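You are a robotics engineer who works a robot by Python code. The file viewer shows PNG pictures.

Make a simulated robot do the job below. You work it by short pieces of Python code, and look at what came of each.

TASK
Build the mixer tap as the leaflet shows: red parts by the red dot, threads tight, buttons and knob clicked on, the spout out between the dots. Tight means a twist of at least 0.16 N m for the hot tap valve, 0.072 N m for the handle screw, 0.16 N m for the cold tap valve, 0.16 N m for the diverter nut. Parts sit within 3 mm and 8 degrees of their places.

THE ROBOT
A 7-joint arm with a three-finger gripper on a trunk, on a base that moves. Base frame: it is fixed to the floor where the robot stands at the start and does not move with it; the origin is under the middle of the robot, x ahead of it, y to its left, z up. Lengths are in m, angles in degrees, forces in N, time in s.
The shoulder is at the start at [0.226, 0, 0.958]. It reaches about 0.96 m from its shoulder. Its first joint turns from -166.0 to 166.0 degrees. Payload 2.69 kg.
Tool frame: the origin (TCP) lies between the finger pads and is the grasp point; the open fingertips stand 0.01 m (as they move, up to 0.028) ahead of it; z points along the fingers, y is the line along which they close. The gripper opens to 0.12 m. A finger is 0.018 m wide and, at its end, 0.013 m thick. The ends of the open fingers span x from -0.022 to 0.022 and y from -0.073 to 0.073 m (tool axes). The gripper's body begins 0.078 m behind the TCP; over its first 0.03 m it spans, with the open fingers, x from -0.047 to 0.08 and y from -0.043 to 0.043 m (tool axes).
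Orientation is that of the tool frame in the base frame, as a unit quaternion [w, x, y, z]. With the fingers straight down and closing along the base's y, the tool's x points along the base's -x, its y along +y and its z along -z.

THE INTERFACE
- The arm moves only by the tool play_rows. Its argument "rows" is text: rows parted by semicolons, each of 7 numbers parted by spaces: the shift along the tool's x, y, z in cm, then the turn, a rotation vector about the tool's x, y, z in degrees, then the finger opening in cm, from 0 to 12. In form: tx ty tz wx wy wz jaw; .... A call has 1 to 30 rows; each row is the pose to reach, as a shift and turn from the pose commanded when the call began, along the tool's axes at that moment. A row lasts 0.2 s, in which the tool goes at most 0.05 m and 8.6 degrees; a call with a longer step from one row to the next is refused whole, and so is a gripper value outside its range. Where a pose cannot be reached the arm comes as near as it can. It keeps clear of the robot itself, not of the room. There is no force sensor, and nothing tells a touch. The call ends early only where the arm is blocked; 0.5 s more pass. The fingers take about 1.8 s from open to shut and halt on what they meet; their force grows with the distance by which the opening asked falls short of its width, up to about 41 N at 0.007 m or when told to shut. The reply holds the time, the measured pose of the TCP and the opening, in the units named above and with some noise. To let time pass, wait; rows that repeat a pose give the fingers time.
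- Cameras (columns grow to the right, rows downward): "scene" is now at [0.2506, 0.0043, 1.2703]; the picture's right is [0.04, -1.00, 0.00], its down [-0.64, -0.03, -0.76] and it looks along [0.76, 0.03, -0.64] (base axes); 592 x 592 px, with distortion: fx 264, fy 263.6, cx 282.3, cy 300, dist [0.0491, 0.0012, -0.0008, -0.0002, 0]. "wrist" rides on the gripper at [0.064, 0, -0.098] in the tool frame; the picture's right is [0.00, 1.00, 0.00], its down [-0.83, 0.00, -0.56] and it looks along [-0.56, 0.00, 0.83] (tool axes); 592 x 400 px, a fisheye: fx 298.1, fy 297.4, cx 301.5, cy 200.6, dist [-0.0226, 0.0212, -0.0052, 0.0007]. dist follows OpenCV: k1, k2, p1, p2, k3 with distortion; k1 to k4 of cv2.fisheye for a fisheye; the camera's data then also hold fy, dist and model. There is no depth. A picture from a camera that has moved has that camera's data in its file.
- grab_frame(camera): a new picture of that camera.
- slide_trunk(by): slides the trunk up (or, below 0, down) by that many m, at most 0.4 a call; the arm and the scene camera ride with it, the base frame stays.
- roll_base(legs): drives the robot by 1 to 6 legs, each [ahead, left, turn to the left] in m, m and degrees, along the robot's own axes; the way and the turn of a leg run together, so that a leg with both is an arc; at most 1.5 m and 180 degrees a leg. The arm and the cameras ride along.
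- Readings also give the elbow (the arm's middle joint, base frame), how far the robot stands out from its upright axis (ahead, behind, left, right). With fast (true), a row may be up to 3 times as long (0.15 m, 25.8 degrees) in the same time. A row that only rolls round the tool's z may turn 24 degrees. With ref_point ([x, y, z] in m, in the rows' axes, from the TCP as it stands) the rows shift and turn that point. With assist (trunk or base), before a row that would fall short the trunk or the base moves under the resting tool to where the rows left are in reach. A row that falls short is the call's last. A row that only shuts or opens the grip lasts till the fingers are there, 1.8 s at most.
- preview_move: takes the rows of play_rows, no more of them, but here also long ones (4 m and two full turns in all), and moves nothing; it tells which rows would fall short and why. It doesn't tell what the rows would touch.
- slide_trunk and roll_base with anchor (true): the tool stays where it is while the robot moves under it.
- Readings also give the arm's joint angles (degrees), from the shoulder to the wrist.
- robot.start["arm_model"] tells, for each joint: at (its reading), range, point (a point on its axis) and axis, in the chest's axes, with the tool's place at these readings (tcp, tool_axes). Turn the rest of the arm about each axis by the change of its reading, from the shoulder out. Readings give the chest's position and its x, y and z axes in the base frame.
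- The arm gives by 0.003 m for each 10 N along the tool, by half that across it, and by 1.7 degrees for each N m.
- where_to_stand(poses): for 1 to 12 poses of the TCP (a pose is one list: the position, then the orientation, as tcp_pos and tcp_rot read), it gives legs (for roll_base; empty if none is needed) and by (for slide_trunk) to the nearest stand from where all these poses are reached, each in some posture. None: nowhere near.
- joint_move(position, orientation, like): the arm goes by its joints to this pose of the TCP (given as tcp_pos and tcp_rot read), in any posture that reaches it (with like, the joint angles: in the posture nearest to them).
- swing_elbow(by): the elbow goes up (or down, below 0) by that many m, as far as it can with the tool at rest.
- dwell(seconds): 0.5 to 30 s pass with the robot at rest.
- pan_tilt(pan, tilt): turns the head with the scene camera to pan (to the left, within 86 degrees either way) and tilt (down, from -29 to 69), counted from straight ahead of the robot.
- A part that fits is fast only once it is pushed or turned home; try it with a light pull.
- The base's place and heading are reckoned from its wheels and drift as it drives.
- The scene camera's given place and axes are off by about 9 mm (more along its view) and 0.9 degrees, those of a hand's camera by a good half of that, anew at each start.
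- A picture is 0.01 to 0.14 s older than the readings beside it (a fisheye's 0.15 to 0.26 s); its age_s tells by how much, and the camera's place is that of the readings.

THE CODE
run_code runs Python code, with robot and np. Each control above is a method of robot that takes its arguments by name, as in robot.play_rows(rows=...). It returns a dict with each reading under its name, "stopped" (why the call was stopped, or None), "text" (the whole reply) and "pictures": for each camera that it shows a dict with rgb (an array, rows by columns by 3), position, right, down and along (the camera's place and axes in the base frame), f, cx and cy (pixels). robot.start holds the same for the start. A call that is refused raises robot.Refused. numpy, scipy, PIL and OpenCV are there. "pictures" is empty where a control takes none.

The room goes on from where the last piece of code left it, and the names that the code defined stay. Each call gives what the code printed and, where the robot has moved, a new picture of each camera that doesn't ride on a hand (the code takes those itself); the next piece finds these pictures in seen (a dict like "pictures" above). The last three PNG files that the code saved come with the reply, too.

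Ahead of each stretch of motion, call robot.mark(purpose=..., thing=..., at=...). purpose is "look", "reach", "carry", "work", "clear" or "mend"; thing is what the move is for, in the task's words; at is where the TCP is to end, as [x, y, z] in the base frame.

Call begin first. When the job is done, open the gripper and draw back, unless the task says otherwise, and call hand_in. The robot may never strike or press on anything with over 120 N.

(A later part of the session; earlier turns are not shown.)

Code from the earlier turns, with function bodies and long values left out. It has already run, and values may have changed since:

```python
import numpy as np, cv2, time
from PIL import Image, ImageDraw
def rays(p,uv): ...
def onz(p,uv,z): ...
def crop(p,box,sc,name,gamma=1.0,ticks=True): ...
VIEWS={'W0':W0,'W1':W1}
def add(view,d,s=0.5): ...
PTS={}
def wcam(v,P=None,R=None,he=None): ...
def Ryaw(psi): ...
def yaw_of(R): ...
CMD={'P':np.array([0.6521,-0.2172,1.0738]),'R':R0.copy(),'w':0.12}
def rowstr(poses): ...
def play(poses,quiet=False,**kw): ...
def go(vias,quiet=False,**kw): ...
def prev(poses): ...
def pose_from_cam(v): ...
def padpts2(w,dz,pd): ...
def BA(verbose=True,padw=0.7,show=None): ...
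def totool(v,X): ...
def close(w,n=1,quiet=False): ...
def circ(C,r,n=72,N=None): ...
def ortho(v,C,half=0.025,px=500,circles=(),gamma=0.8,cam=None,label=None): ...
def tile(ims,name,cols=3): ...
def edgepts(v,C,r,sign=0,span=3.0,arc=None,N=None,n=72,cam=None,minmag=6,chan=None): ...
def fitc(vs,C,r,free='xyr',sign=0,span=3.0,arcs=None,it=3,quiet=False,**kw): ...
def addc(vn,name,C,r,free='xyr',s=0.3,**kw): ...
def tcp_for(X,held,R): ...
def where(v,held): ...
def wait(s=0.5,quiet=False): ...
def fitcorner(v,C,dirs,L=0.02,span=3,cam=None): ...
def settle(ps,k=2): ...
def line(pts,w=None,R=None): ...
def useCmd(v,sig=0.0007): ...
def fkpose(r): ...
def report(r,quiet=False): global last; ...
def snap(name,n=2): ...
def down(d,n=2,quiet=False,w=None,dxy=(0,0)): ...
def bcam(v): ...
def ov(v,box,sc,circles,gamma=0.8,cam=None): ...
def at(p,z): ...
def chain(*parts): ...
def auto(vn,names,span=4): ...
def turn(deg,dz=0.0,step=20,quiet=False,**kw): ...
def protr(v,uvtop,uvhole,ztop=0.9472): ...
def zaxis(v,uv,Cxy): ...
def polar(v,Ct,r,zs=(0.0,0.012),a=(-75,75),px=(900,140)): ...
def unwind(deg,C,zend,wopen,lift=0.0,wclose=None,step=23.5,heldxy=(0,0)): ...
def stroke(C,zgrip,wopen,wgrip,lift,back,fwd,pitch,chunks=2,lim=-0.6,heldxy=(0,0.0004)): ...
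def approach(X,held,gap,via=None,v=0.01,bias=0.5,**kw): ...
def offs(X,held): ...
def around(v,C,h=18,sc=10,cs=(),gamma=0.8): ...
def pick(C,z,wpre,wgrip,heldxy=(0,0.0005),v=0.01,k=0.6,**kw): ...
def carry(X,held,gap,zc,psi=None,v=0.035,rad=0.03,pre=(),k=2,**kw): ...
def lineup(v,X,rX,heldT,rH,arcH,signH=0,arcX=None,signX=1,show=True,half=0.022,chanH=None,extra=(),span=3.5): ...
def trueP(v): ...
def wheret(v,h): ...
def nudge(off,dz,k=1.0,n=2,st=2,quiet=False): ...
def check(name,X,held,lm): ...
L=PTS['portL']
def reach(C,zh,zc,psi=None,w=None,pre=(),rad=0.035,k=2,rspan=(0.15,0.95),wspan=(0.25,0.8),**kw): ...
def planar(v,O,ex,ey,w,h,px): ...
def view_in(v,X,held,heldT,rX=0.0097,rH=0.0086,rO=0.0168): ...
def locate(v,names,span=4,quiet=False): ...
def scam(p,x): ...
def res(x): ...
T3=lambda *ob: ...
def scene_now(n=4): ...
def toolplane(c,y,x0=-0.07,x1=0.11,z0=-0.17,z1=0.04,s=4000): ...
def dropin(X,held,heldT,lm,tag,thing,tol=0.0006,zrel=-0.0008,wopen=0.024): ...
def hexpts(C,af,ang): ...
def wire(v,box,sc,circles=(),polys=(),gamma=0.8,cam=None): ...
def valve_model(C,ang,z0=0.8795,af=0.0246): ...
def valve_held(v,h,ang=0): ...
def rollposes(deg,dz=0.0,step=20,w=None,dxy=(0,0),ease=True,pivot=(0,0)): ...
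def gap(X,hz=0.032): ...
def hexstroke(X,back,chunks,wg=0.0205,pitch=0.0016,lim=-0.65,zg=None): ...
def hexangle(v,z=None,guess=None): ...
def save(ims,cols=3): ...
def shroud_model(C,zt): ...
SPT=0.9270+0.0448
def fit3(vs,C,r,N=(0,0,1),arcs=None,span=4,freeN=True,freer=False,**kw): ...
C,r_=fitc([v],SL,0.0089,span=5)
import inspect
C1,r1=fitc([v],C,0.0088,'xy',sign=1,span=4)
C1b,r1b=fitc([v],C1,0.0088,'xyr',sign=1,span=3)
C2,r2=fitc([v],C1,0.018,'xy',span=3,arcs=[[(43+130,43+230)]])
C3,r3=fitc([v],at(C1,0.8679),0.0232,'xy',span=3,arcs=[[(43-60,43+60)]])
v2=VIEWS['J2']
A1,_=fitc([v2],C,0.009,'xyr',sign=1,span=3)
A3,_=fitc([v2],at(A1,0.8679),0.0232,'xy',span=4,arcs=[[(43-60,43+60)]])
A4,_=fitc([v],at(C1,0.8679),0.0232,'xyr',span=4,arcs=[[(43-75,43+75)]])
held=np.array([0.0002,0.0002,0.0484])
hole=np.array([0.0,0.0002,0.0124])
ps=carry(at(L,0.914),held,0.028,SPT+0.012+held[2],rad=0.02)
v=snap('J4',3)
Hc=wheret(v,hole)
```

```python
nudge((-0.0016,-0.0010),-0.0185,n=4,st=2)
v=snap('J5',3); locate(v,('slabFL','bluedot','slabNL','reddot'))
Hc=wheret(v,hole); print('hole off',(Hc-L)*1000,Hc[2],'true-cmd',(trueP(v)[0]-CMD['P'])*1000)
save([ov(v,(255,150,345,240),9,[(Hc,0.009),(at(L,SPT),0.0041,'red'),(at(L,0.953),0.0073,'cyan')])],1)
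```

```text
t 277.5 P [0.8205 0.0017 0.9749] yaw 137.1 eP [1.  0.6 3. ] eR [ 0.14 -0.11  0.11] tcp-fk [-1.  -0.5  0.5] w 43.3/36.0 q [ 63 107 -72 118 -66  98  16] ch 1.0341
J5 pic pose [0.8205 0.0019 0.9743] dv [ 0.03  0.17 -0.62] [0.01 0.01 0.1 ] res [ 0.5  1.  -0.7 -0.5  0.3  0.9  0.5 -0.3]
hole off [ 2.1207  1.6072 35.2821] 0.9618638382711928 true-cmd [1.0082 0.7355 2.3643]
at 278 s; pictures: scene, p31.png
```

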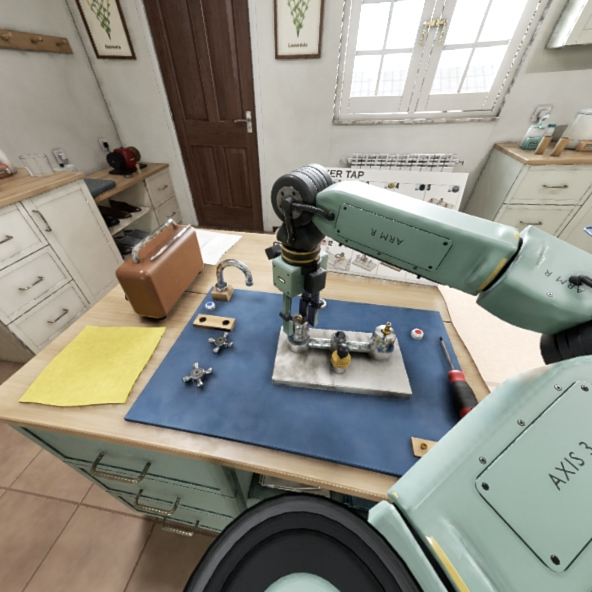

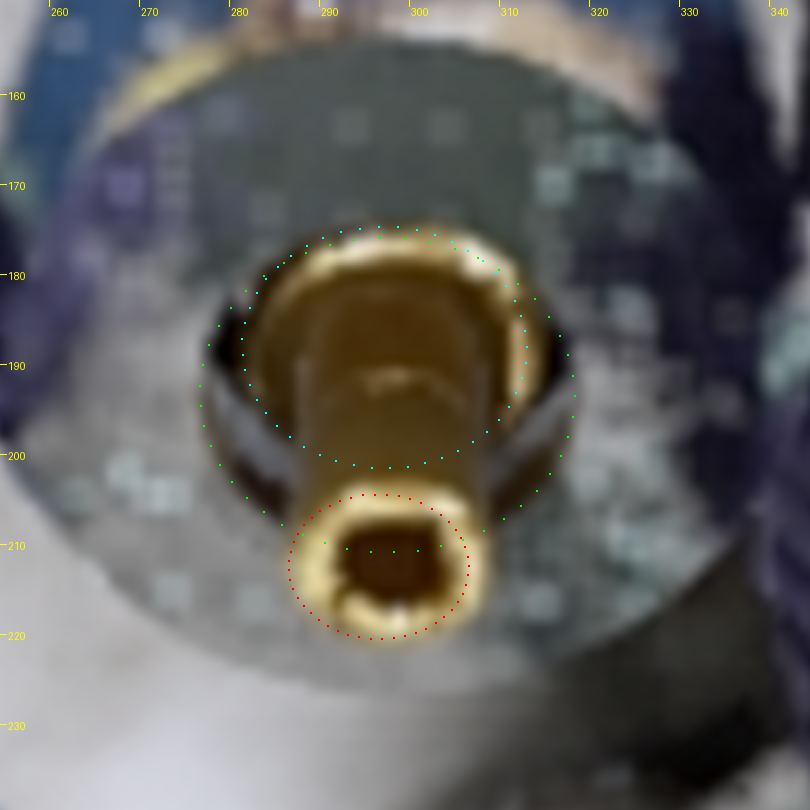

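```python
nudge((0.0013,0.0015),0.001,n=1,st=2)
v=snap('J6',3); locate(v,('slabFL','bluedot','slabNL','reddot'))
Hc=wheret(v,hole); print('hole off',(Hc-L)*1000,Hc[2],'true-cmd',(trueP(v)[0]-CMD['P'])*1000)
save([ov(v,(255,150,345,240),9,[(Hc,0.009),(at(L,SPT),0.0041,'red'),(at(L,0.953),0.0073,'cyan')])],1)
```

```text
t 278.2 P [ 0.8179 -0.0002  0.974 ] yaw 137.0 eP [-0.3  0.1  1.1] eR [ 0.08 -0.01  0.01] tcp-fk [-0.6 -1.1  0.3] w 43.3/36.0 q [ 64 107 -71 118 -66  98  16] ch 1.0338
J6 pic pose [0.8185 0.     0.9729] dv [ 0.66  0.25 -1.07] [0.01 0.   0.05] res [ 0.   0.2 -0.2 -0.5  0.6  0.7  0.  -0.2]
hole off [ 0.185  -0.2414 33.9532] 0.960534943894751 true-cmd [0.3448 0.3822 0.0352]
at 278 s; pictures: scene, p32.png
```

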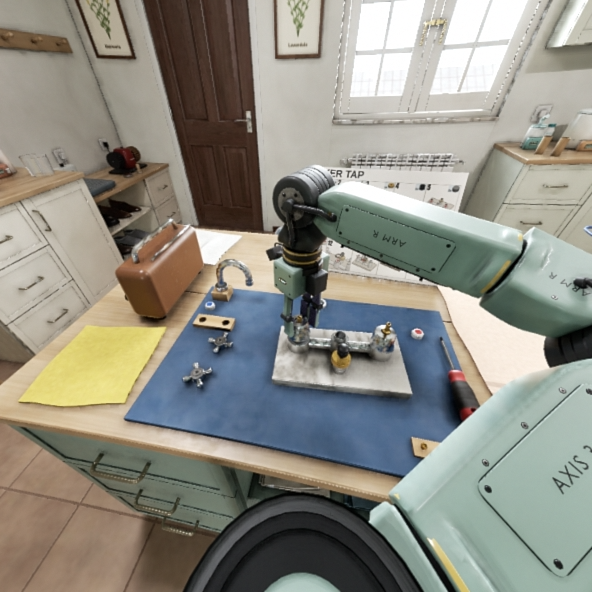

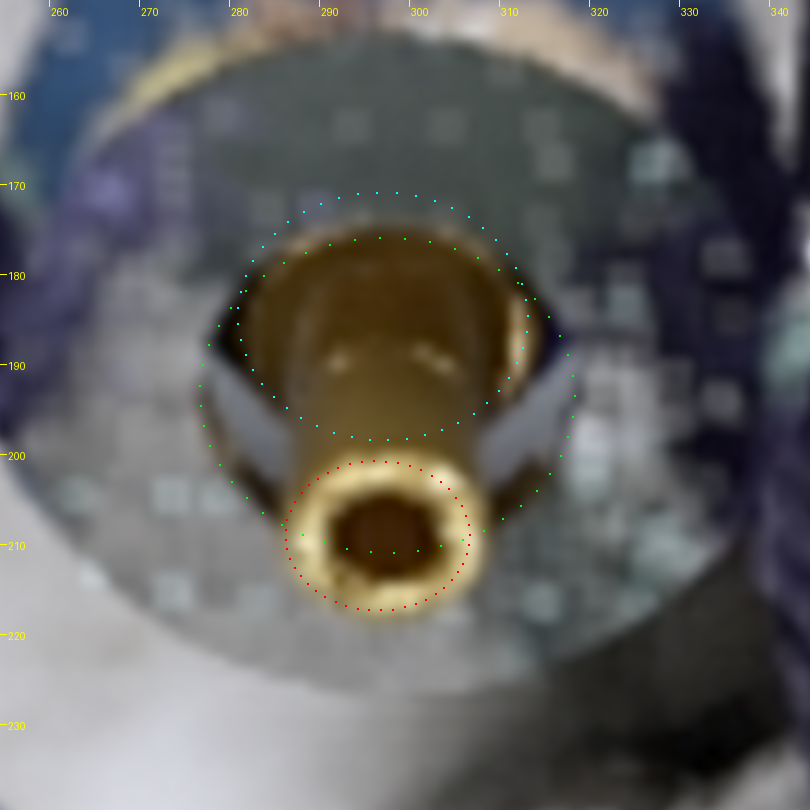

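```python
r=down(0.0065,n=3,dxy=(-0.0005,-0.0005))
if r['eP'][2]<2.0:
    r=down(0.0055,n=3)
wait(0.5)
v=snap('J7',3); locate(v,('slabFL','bluedot','slabNL','reddot'))
Hc=wheret(v,hole); print('hole off',(Hc-L)*1000,Hc[2],'true-cmd',(trueP(v)[0]-CMD['P'])*1000)
save([ov(v,(240,100,360,240),6,[(at(L,0.95),0.009),(at(L,0.95),0.0183),(at(L,0.914),0.0245,'red'),(at(L,SPT),0.0041,'red'),(at(L,0.953),0.0073,'cyan')])],1)
```

```text
t 279.1 P [ 0.8188 -0.0001  0.9688] yaw 137.1 eP [1.1 0.7 2.4] eR [0.12 0.09 0.08] tcp-fk [-1.  -0.7 -0.5] w 43.3/36.0 q [ 64 106 -72 118 -67  97  16] ch 1.0341
t 279.6 P [ 0.8183 -0.0005  0.9682] yaw 137.1 eP [0.6 0.4 1.8] eR [0.2  0.08 0.09] tcp-fk [ 0.6 -0.4 -0.2] w 43.3/36.0 q [ 64 106 -72 119 -67  97  16] ch 1.0340
J7 pic pose [ 0.8184 -0.0003  0.9671] dv [ 0.14  0.16 -1.04] [0.01 0.01 0.1 ] res [ 0.4  0.7 -0.7 -0.6  0.6  1.2  0.3 -0.2]
hole off [ 0.0508 -0.5832 28.163 ] 0.9547447889110628 true-cmd [0.7148 0.5084 0.7454]
at 280 s; pictures: scene, p33.png
```

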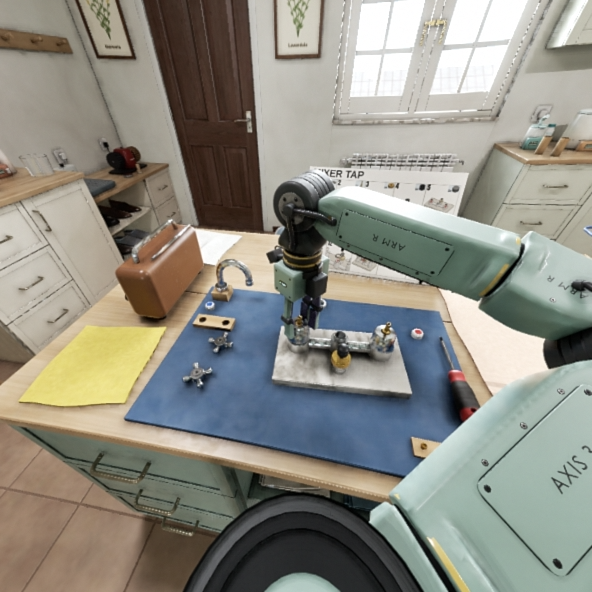

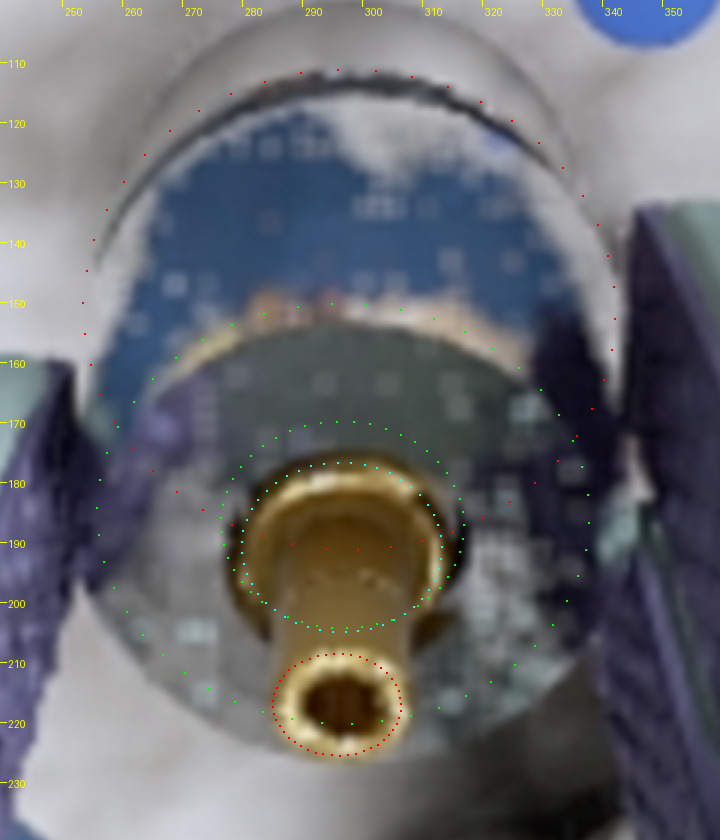

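```python
r=down(0.0065,n=3,dxy=(-0.0003,0.0))
wait(0.5)
v=snap('J8',3); locate(v,('slabFL','bluedot','slabNL','reddot'))
Hc=wheret(v,hole); print('hole off',(Hc-L)*1000,Hc[2],'true-cmd',(trueP(v)[0]-CMD['P'])*1000)
save([ov(v,(240,100,360,240),6,[(at(L,0.95),0.009),(at(L,0.95),0.0183),(at(L,0.914),0.0245,'red'),(at(L,SPT),0.0041,'red'),(at(L,0.953),0.0073,'cyan')])],1)
```

```text
t 280.5 P [0.8182 0.0004 0.9624] yaw 137.1 eP [0.8 1.2 2.5] eR [0.02 0.18 0.09] tcp-fk [-0.7 -1.  -0.1] w 43.3/36.0 q [ 64 106 -72 119 -68  97  16] ch 1.0341
t 281.0 P [0.8179 0.0006 0.9623] yaw 137.1 eP [0.5 1.4 2.4] eR [0.12 0.16 0.08] tcp-fk [-0.3 -1.2 -0.1] w 43.3/36.0 q [ 64 106 -72 119 -68  97  16] ch 1.0340
J8 pic pose [0.8182 0.0005 0.9614] dv [ 0.31 -0.04 -0.89] [-0.    0.01  0.06] res [ 0.4  0.6 -0.5 -0.8  0.9  1.1  0.2 -0. ]
hole off [-0.1345  0.2541 22.4639] 0.9490457123703557 true-cmd [0.8055 1.35   1.5461]
at 281 s; pictures: scene, p34.png
```

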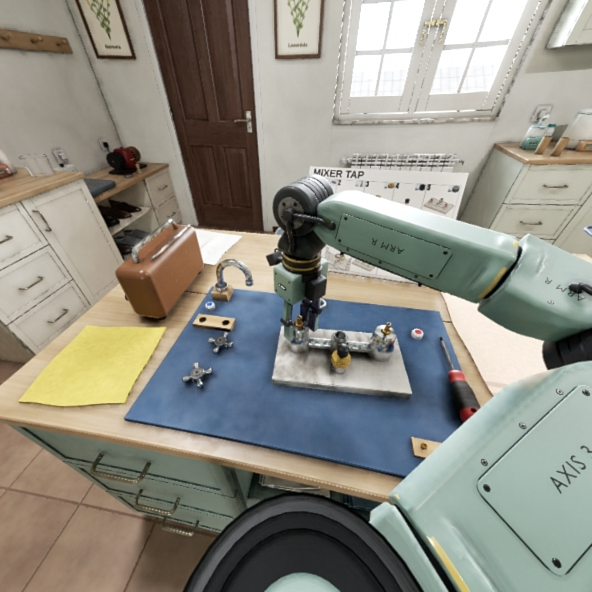

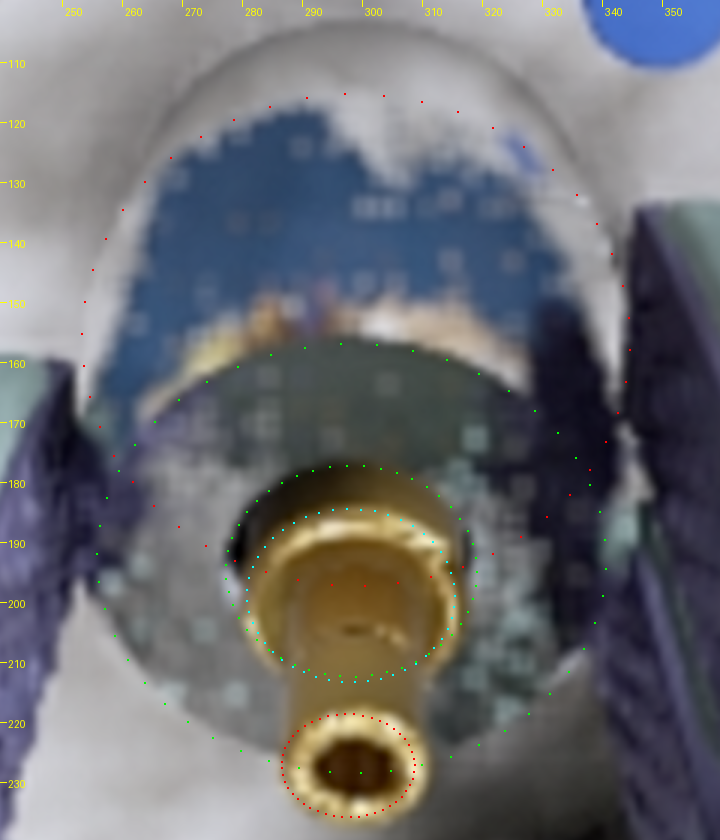

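```python
robot.mark(purpose='work',thing='left shroud',at=[0.8185,0.0002,0.960])
down(0.002,n=1)
robot.mark(purpose='reach',thing='first cross handle',at=[0.8272,0.1759,0.935])
h1=PTS['h1'].copy()
p0=CMD['P'].copy()
ps=chain(lambda:line([p0+[0.0005,0.0008,0.002]],w=0.058), lambda:reach(h1,0.937,1.015,psi=193,w=0.072,rad=0.03,rspan=(0.25,0.95),wspan=(0.3,0.8)))
play(ps)
v=snap('M1',4)
save([Image.fromarray(np.clip(v['rgb'],0,255).astype(np.uint8)).resize((1184,800),Image.LANCZOS),ortho(v,at(h1,0.878),0.04,800)],2)
```

```text
t 281.4 P [0.8182 0.0004 0.9624] yaw 137.1 eP [0.8 1.2 4.5] eR [0.02 0.18 0.09] tcp-fk [-0.7 -1.  -0.5] w 43.3/36.0 q [ 64 106 -72 119 -68  97  16] ch 1.0341
t 285.3 P [0.8274 0.1763 0.9387] yaw -167.0 eP [0.5 0.4 1.7] eR [-0.09 -0.2   0.01] tcp-fk [-0.3 -1.9 -0.5] w 71.9/72.0 q [ 36 111 -82 112 -68  90  90] ch 1.0336
at 285 s; pictures: scene
```

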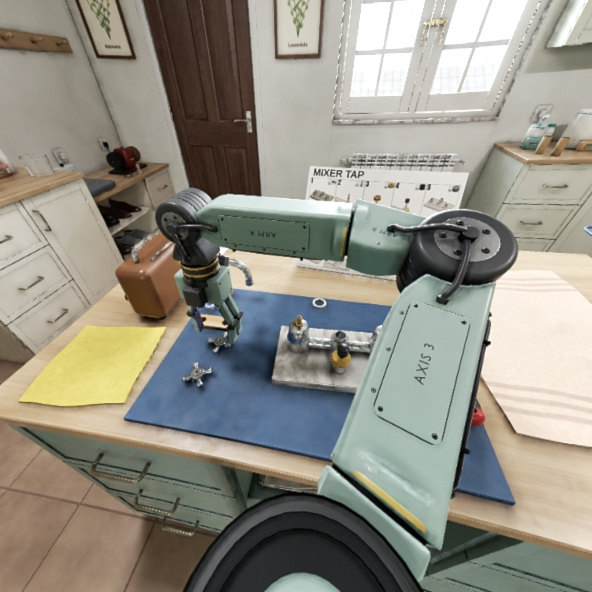

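View /workdir/runs/start0/p35.png

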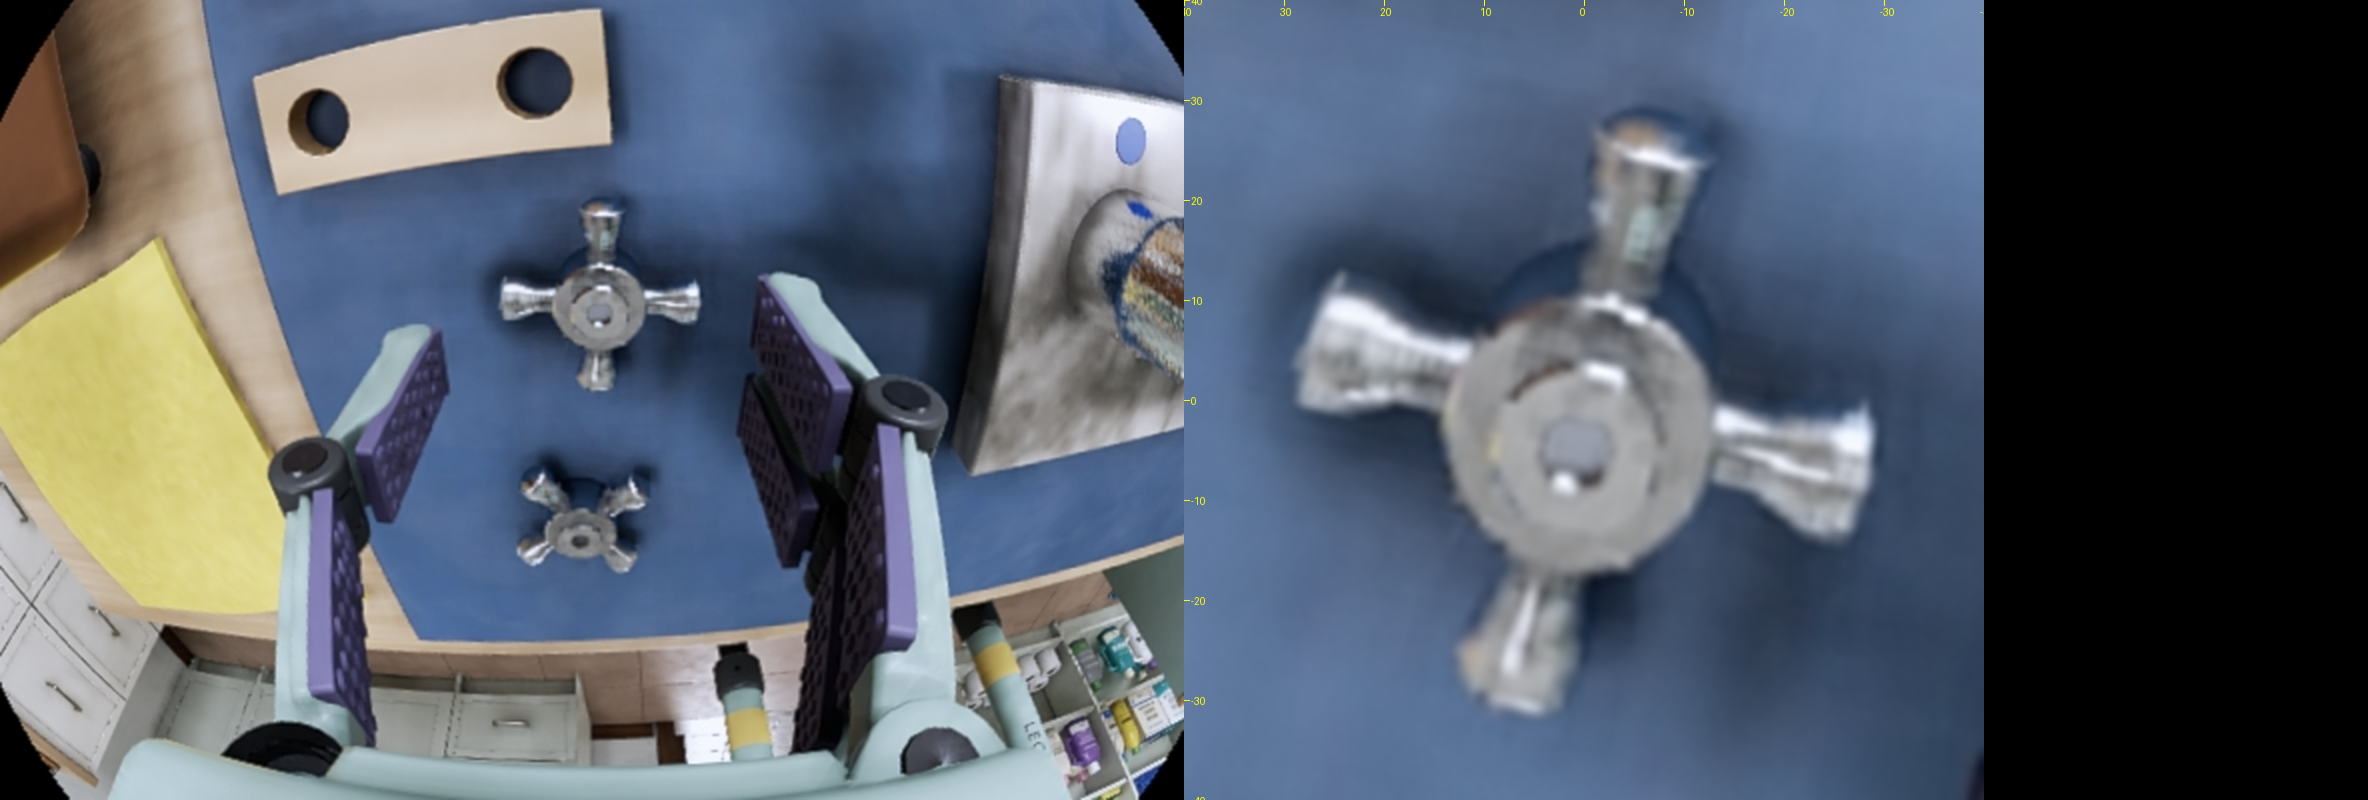

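```python
v=VIEWS['M1']; v2=VIEWS['J2']
locate(v,('bluedot','slabFL','slabNL'))
save([crop(v,(240,90,360,210),7,None,1.0),crop(v2,(120,125,210,215),9.3,None,1.0)],2)
```

```text
M1 pic pose [0.8277 0.178  0.9381] dv [ 0.26  1.7  -0.63] [ 0.03 -0.   -0.01] res [-0.5 -0.3  1.3  0.1 -0.6  0.4]
at 285 s; pictures: p36.png
```

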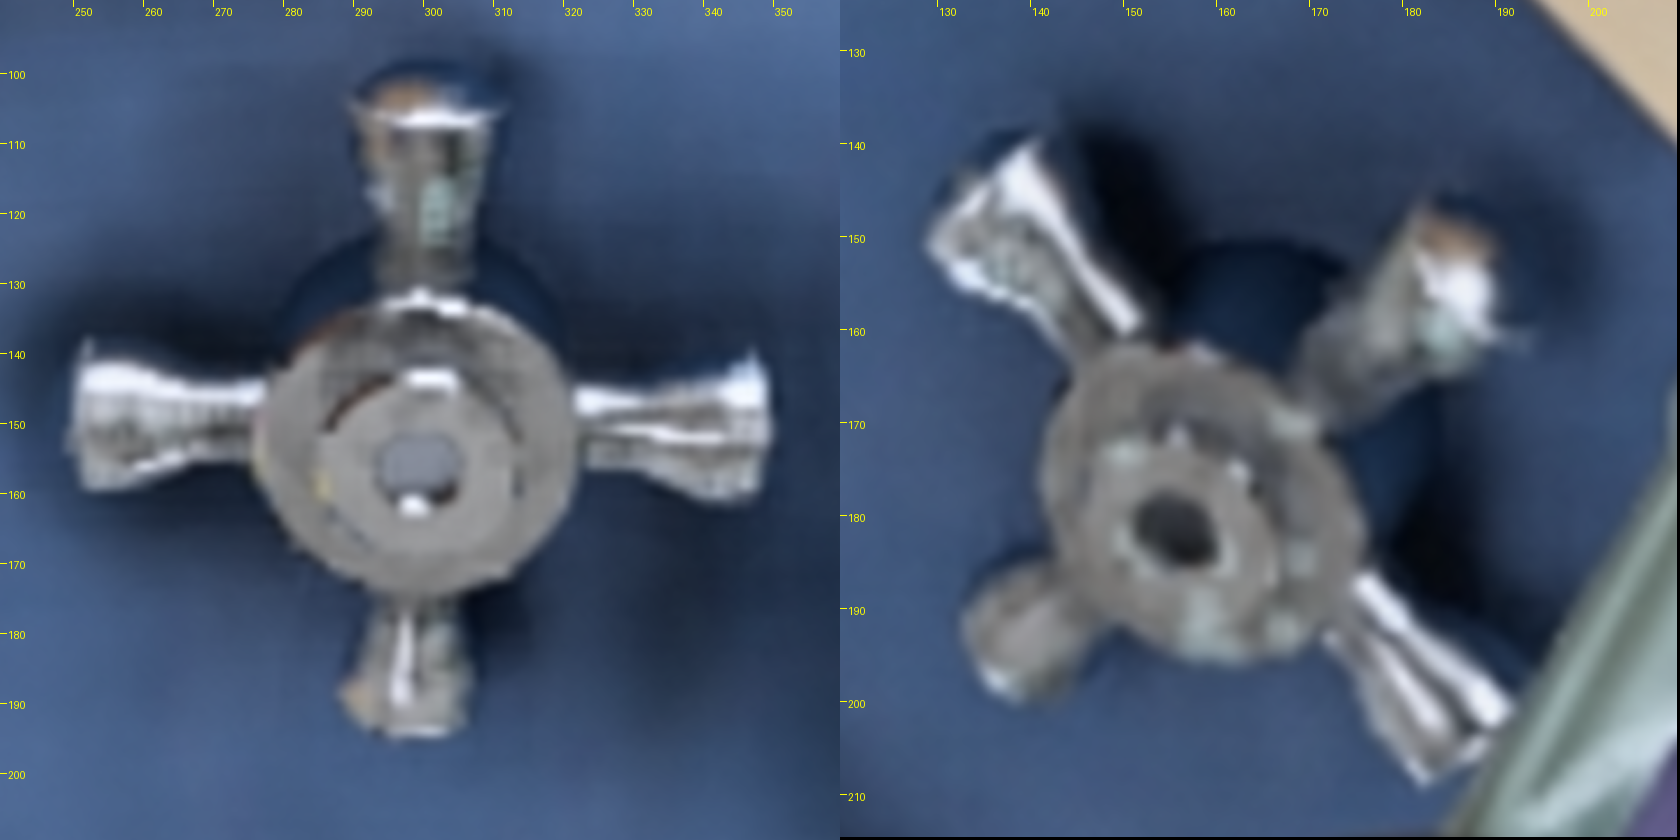

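```python
locate(v2,('bluedot','slabNL'))
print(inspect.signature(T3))
def tri(*obs):
    A=np.zeros((3,3)); b=np.zeros(3); L_=[]
    for vv,uv in obs:
        c=bcam(vv); d=rays(c,np.array([uv],float))[0]; d/=np.linalg.norm(d); M=np.eye(3)-np.outer(d,d); A+=M; b+=M@c['position']; L_.append((M,c['position']))
    X=np.linalg.solve(A,b); print('tri',X.round(4),'miss mm',[round(np.linalg.norm(M@(X-p))*1e3,2) for M,p in L_]); return X
Hh=tri((v,(299.5,156.3)),(v2,(155.7,181.7)))
Hb=tri((v,(299.3,153.8)),(v2,(158.3,178.6)))
E1=tri((v,(250.5,149.5)),(v2,(134.5,145)))
E2=tri((v,(349,150.5)),(v2,(187.5,205)))
print(np.linalg.norm(E1-E2), (E1+E2)/2)
for z in (0.876,0.878,0.880):
    q=onz(bcam(v),np.array([(250.5,149.5),(349,150.5)]),z); print(z,q.mean(0),np.linalg.norm(q[0]-q[1]),np.degrees(np.arctan2(*(q[0]-q[1])[[1,0]])))
```

```text
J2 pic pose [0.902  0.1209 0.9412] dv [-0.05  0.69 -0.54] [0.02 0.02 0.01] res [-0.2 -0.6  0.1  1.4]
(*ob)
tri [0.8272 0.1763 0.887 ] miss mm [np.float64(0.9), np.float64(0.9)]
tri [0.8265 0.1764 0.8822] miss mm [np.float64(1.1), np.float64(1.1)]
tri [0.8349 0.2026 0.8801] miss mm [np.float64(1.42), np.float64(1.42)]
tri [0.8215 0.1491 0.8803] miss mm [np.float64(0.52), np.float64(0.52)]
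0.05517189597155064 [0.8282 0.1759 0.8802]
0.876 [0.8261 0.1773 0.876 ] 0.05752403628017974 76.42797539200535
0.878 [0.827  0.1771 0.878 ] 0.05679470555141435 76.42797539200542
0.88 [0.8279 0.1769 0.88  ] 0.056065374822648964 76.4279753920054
at 285 s; pictures: none, as the robot has not moved
```

```python
C=np.array([0.8273,0.1762,0.887])
r=pick(C,0.9005,0.067,0.049,heldxy=(0,0.0002),k=0.5,v=0.014)
wait(0.5)
v=snap('M2',4)
save([crop(v,(200,90,400,270),5,None,0.9)],1)
```

```text
t 287.7 P [0.8269 0.1749 0.8997] yaw -167.0 eP [-0.2 -1.3  0. ] eR [-0.09 -0.14  0.03] tcp-fk [-0.8 -0.7 -0.8] w 57.7/49.0 q [ 36 108 -86 114 -72  87  92] ch 1.0344
t 288.2 P [0.8263 0.175  0.8995] yaw -167.1 eP [-0.8 -1.3 -0.2] eR [-0.12 -0.14 -0.06] tcp-fk [-0.2 -0.8 -0.6] w 57.7/49.0 q [ 36 108 -86 115 -72  87  92] ch 1.0344
at 288 s; pictures: scene, p37.png
```

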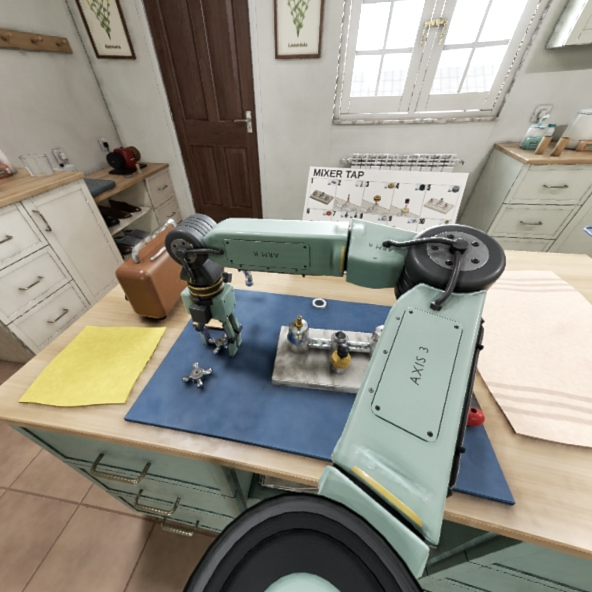

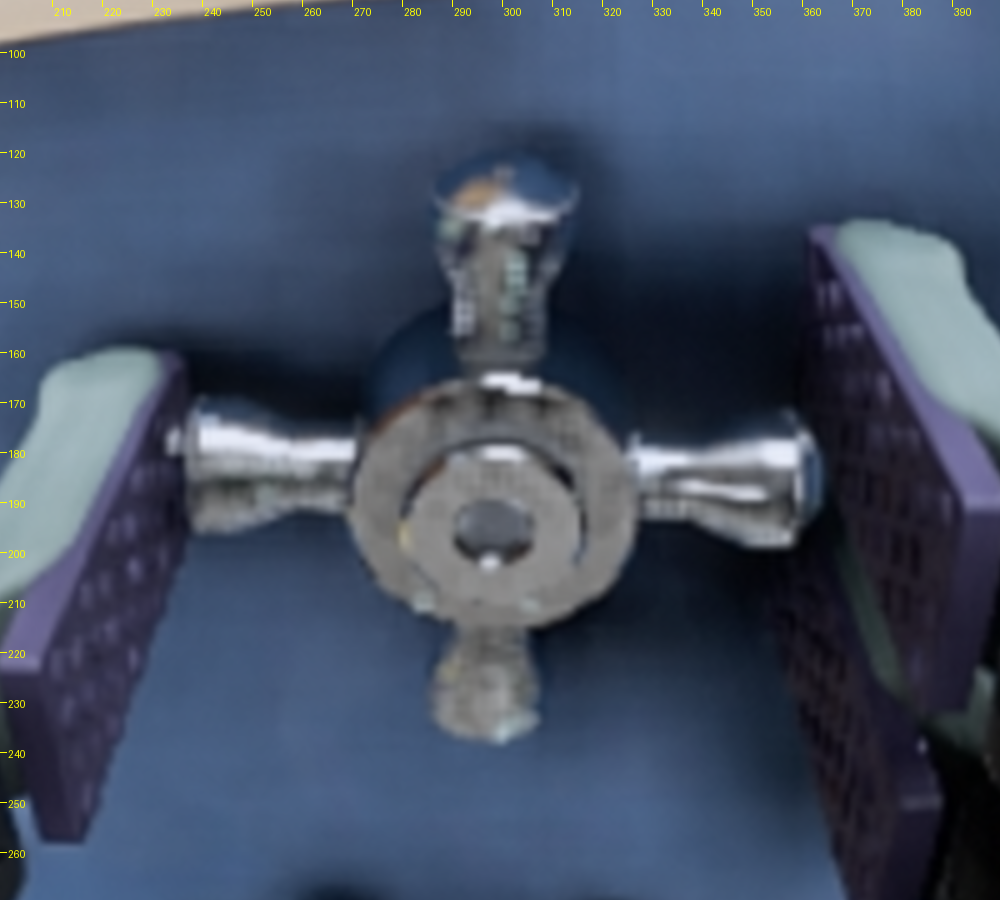

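```python
v=VIEWS['M2']; vm=VIEWS['M1']
locate(v,('bluedot','slabFL','slabNL'))
def ttool(v,uv,zt):
    c=wcam(v,np.zeros(3),np.eye(3)); d=rays(c,np.atleast_2d(np.array(uv,float))); return c['position']+d*((zt-c['position'][2])/d[:,2])[:,None]
P,R=trueP(v); print(P)
for nm,uv,z in [('hole',(298.3,195.8),0.887),('hub',(298.2,190.3),0.8832),('endL',(237.5,182.8),0.8795),('endR',(359,185.5),0.8795),('endN',(301,130),0.8795),('endF',(297,229),0.8795)]:
    print(nm,(ttool(v,uv,P[2]-z)*1000).round(2))
a0=180-193
Hh,_=fitc([v],at(P,0.887),0.0035,'xyr',sign=1,span=3); print(totool(v,Hh)*1000)
Hu,_=fitc([v],at(P,0.8832),0.013,'xyr',span=3,arcs=[[(a0+20,a0+70),(a0+110,a0+160),(a0+200,a0+250),(a0+290,a0+340)]]); print(totool(v,Hu)*1000)
Hb,_=fitc([v],at(P,0.8677),0.013,'xyr',span=4,arcs=[[(a0+25,a0+65),(a0+295,a0+335)]]); print(totool(v,Hb)*1000)
save([ov(v,(250,130,350,230),8,[(Hh,0.0035),(Hu,0.013),(at(Hh,0.8677),0.013,'red'),(Hh,0.008,'cyan')],cam=wcam(v))],1)
```

```text
lost bluedot
M2 pic pose [0.8267 0.1759 0.8989] dv [ 0.41  0.93 -0.59] [ 0.01 -0.01 -0.01] res [ 0.2 -0.1 -0.8 -0.1]
[0.8267 0.1759 0.8989]
hole [[-0.5   0.49 11.88]]
hub [[-0.07  0.42 15.68]]
endL [[  1.68 -27.3   19.38]]
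endR [[ 0.36 28.17 19.38]]
endN [[26.86  1.58 19.38]]
endF [[-25.23  -0.29  19.38]]
fit C [0.8252 0.1747 0.887 ] r 3.59 n 69 med px 0.28
[-1.0301  0.4756 12.4772]
fit C [0.8249 0.1744 0.8832] r 13.10 n 40 med px 0.35
[-1.2122  0.8507 16.2785]
fit C [0.8287 0.1762 0.8677] r 10.10 n 10 med px 0.10
[ 2.1158 -1.7789 31.7649]
at 288 s; pictures: p38.png
```

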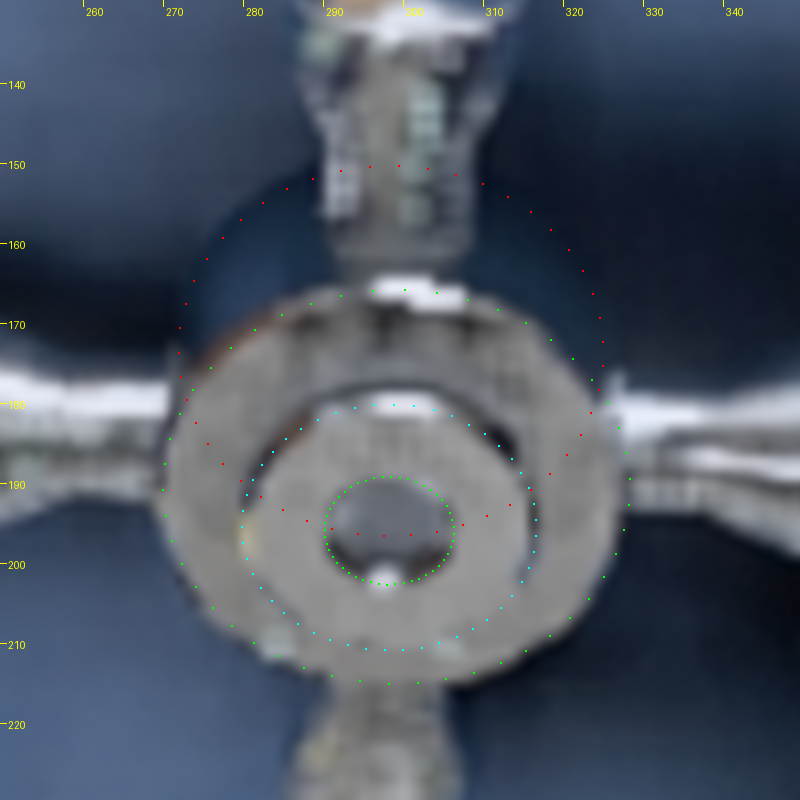

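```python
held=np.array([-0.0005,0.0005,0.0312])
SL=np.array([L[0],L[1]-0.0003,SPT]); 
robot.mark(purpose='carry',thing='left cross handle',at=[0.8185,0.0,0.993])
ps=carry(SL,held,0.005,1.022,psi=182.4,rad=0.018,v=0.03)
play(ps)
v,o=check('M3',SL,held,('bluedot','slabFL','reddot','slabFR','slabNL'))
Hh,_=fitc([v],where(v,np.array([-0.001,0.0005,0.0125])),0.0035,'xy',sign=1,span=3); print(totool(v,Hh)*1000)
save([ov(v,(0,0,592,400),2,[(PTS['bluedot'],0.008),(PTS['portC'],0.0104),(PTS['reddot'],0.008),(at(L,0.95),0.0183),(at(L,0.914),0.0245)])],1)
```

```text
t 291.7 P [0.8192 0.0003 1.009 ] yaw -177.5 eP [0.5 0.  1. ] eR [0.11 0.12 0.08] tcp-fk [-0.8 -0.4 -0.3] w 57.7/49.0 q [ 62 106 -66 115 -65 104  62] ch 1.0316
M3 offset [ 0.36 -0.34  5.41] true-cmd [ 0.6  -0.4   0.41]
fit C [0.8182 0.     0.9965] r 3.50 n 72 med px 0.25
[-0.9911  0.3939 12.5002]
at 292 s; pictures: scene, p39.png
```

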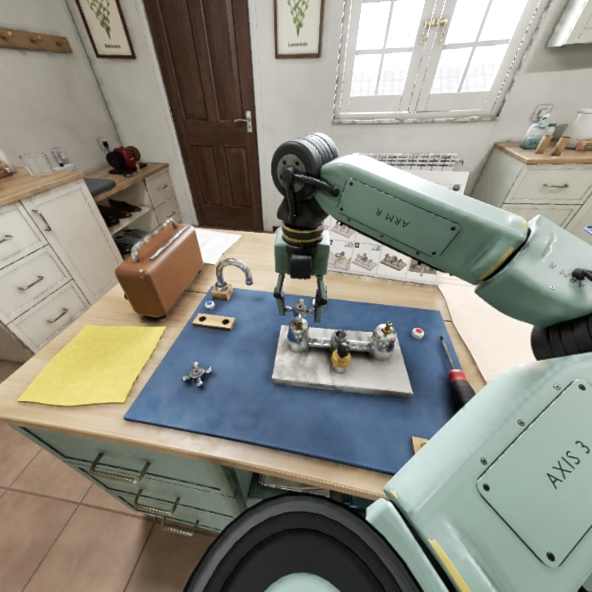

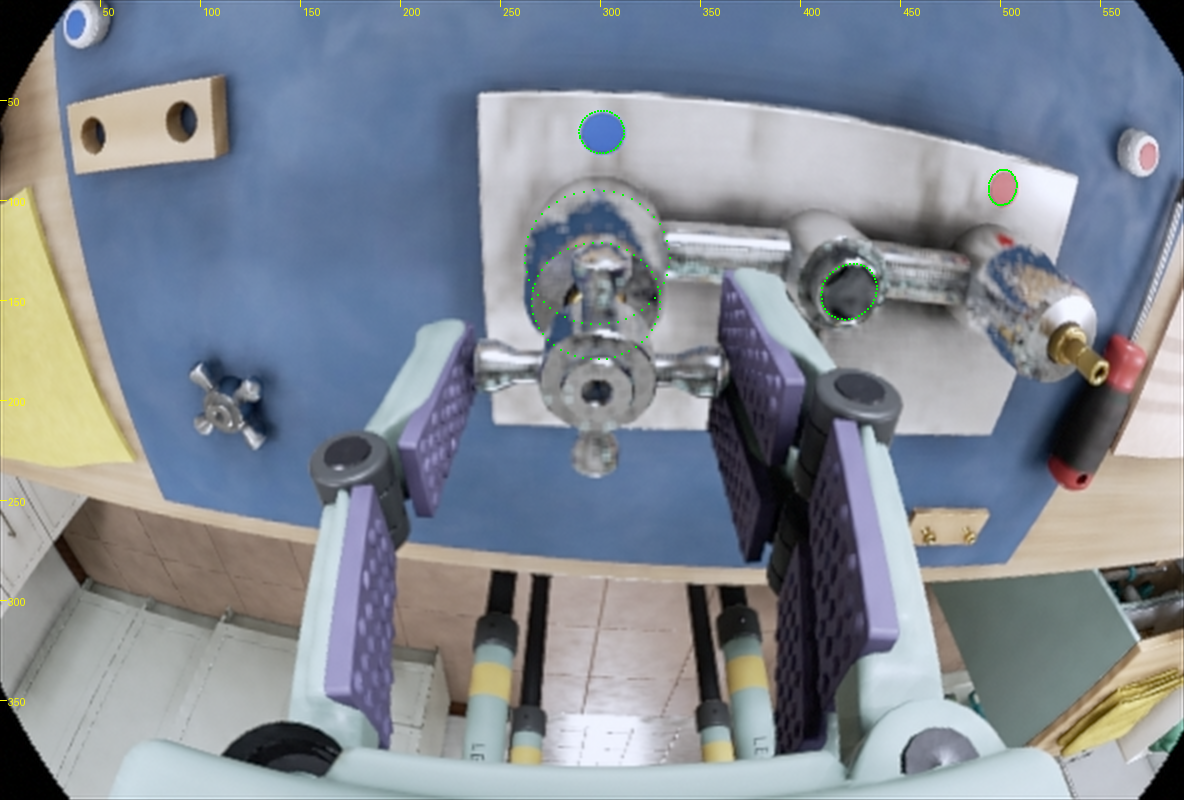

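```python
r=down(0.009,n=4,dxy=(-0.0003,0.0002))
r=wait(0.5)
v,o=check('M4',SL,held,('bluedot','slabFL','reddot','slabFR'))
Hh,_=fitc([v],where(v,np.array([-0.001,0.0005,0.0125])),0.0035,'xy',sign=1,span=3); print(totool(v,Hh)*1000)
save([crop(v,(220,90,380,250),5,None,0.9)],1)
```

```text
t 292.9 P [0.8183 0.0015 0.9994] yaw -177.6 eP [-0.1  0.9  0.4] eR [0.1  0.03 0.  ] tcp-fk [-0.3 -1.2 -0.8] w 57.7/49.0 q [ 62 105 -67 116 -66 103  62] ch 1.0316
t 293.4 P [0.8183 0.0015 0.9994] yaw -177.5 eP [-0.1  0.9  0.4] eR [0.1  0.03 0.1 ] tcp-fk [-0.3 -1.2 -0.8] w 57.7/49.0 q [ 62 105 -67 116 -66 103  63] ch 1.0316
M4 offset [-0.04  0.9  -4.07] true-cmd [ 0.54  0.64 -0.07]
fit C [0.8172 0.0011 0.9869] r 3.50 n 69 med px 0.24
[-1.0946  0.4728 12.5   ]
at 293 s; pictures: scene, p40.png
```

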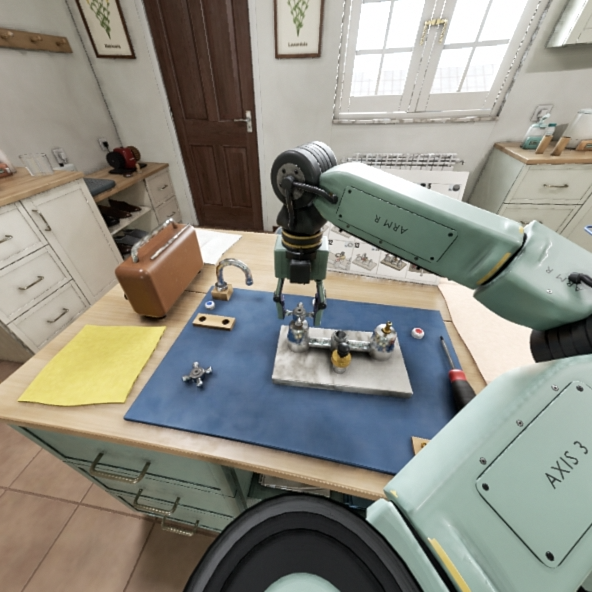

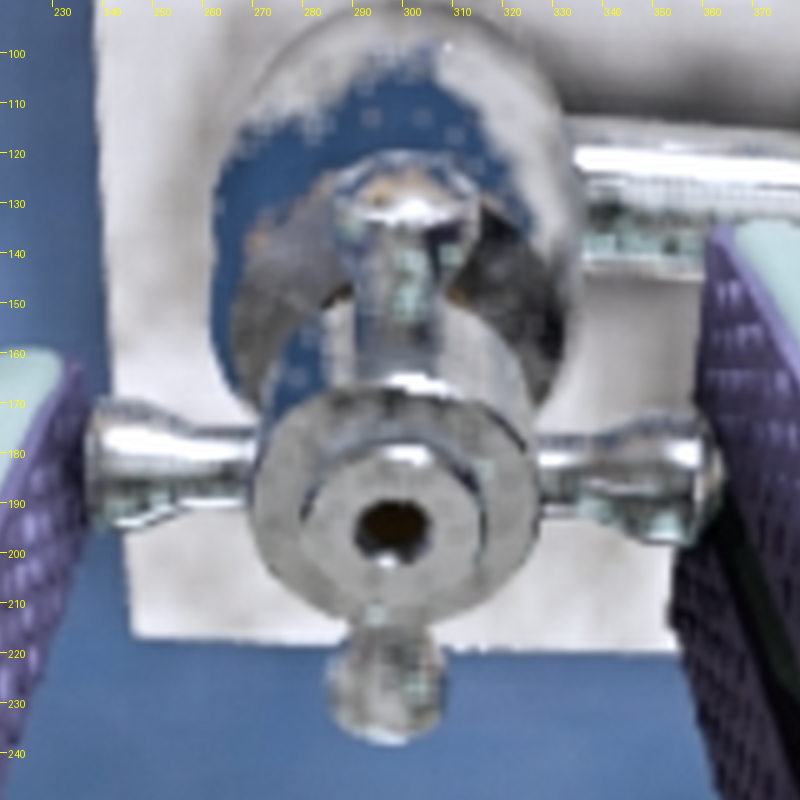

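```python
for i in range(4):
    r=down(0.005 if i<2 else 0.003,n=2,dxy=(0,-0.0005) if i==0 else (0,0))
    print('   bottom z %.4f'%(r['P'][2]-0.0005-held[2]))
    if r['eP'][2]>2.6: break
wait(0.5)
v,o=check('M5',SL,held,('bluedot','slabFL','reddot','slabFR'))
Hh,_=fitc([v],where(v,np.array([-0.001,0.0005,0.0125])),0.0035,'xy',sign=1,span=3); print(totool(v,Hh)*1000)
save([crop(v,(220,90,380,250),5,None,0.9)],1)
```

```text
t 294.3 P [0.8184 0.0006 0.9938] yaw -177.5 eP [ 0.   0.6 -0.2] eR [0.05 0.03 0.08] tcp-fk [ 0.4 -2.1  1.6] w 57.7/49.0 q [ 62 106 -68 116 -66 101  62] ch 1.0339
   bottom z 0.9621
t 294.9 P [0.8188 0.0005 0.9893] yaw -177.5 eP [0.4 0.5 0.3] eR [0.15 0.1  0.13] tcp-fk [ 1.1 -0.4  0.3] w 57.7/49.0 q [ 62 106 -69 117 -66 101  62] ch 1.0339
   bottom z 0.9576
t 295.6 P [0.8187 0.0006 0.9867] yaw -177.5 eP [0.3 0.6 0.7] eR [0.09 0.06 0.06] tcp-fk [ 1.  -1.2  0.2] w 57.7/49.0 q [ 62 106 -69 117 -66 101  62] ch 1.0339
   bottom z 0.9550
t 296.2 P [0.8192 0.0006 0.9869] yaw -177.5 eP [0.8 0.5 3.9] eR [0.08 0.11 0.11] tcp-fk [ 0.4 -1.2 -0. ] w 57.7/49.0 q [ 62 106 -69 117 -66 100  62] ch 1.0347
   bottom z 0.9552
t 296.7 P [0.8192 0.0006 0.9868] yaw -177.5 eP [0.8 0.5 3.8] eR [0.08 0.11 0.11] tcp-fk [ 0.4 -1.2  0.1] w 57.7/49.0 q [ 62 106 -69 117 -66 100  62] ch 1.0346
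M5 offset [  0.25   0.21 -15.98] true-cmd [0.78 0.47 4.02]
fit C [0.8182 0.0002 0.9743] r 3.50 n 71 med px 0.23
[-1.0053  0.426  12.5001]
at 297 s; pictures: scene, p41.png
```

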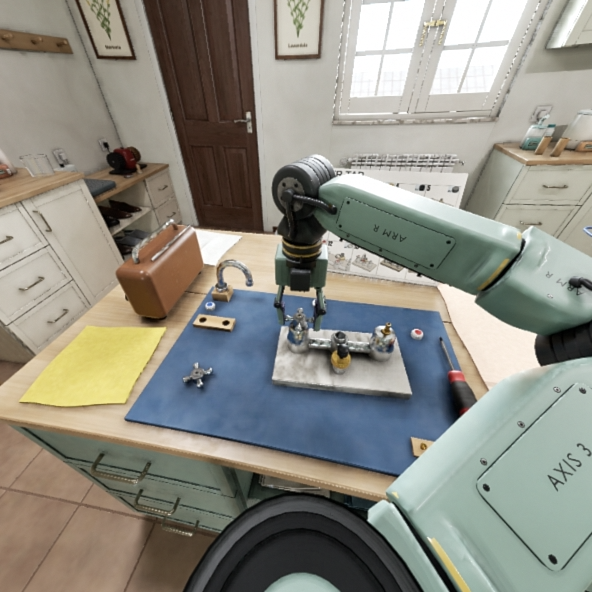

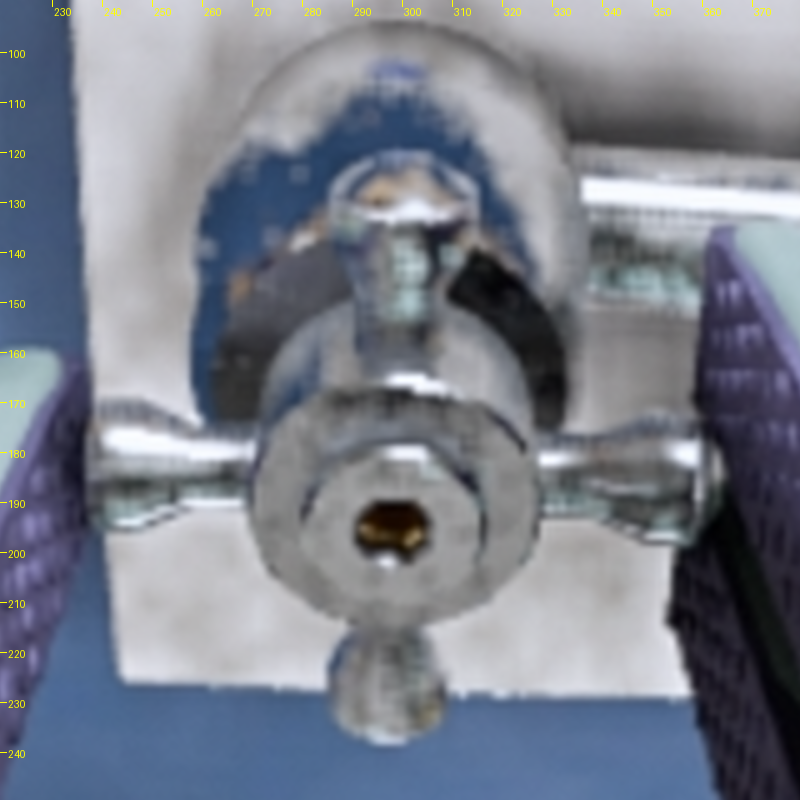

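```python
robot.mark(purpose='work',thing='left cross handle',at=[0.8185,0.0,0.986])
r=down(0.004,n=2)
v,o=check('M6',SL,held,('bluedot','slabFL','reddot','slabFR'))
Hh,_=fitc([v],where(v,np.array([-0.001,0.0005,0.0125])),0.0035,'xy',sign=1,span=3); print(totool(v,Hh)*1000)
h2=PTS['h2']
save([ortho(VIEWS['M1'],at(h2,0.879),0.04,600,cam=bcam(VIEWS['M1'])),ortho(VIEWS['M3'],at(h2,0.879),0.04,600,cam=bcam(VIEWS['M3']))],2)
```

```text
t 297.5 P [0.8196 0.0005 0.9858] yaw -177.4 eP [1.2 0.5 6.8] eR [0.21 0.36 0.18] tcp-fk [-0.6 -0.8  1.8] w 57.7/49.0 q [ 63 105 -69 117 -67 100  62] ch 1.0347
M6 offset [  0.3    0.23 -16.32] true-cmd [0.7  0.43 7.69]
fit C [0.8186 0.0003 0.9733] r 3.50 n 69 med px 0.16
[-1.0887  0.3816 12.4999]
at 298 s; pictures: scene, p42.png
```

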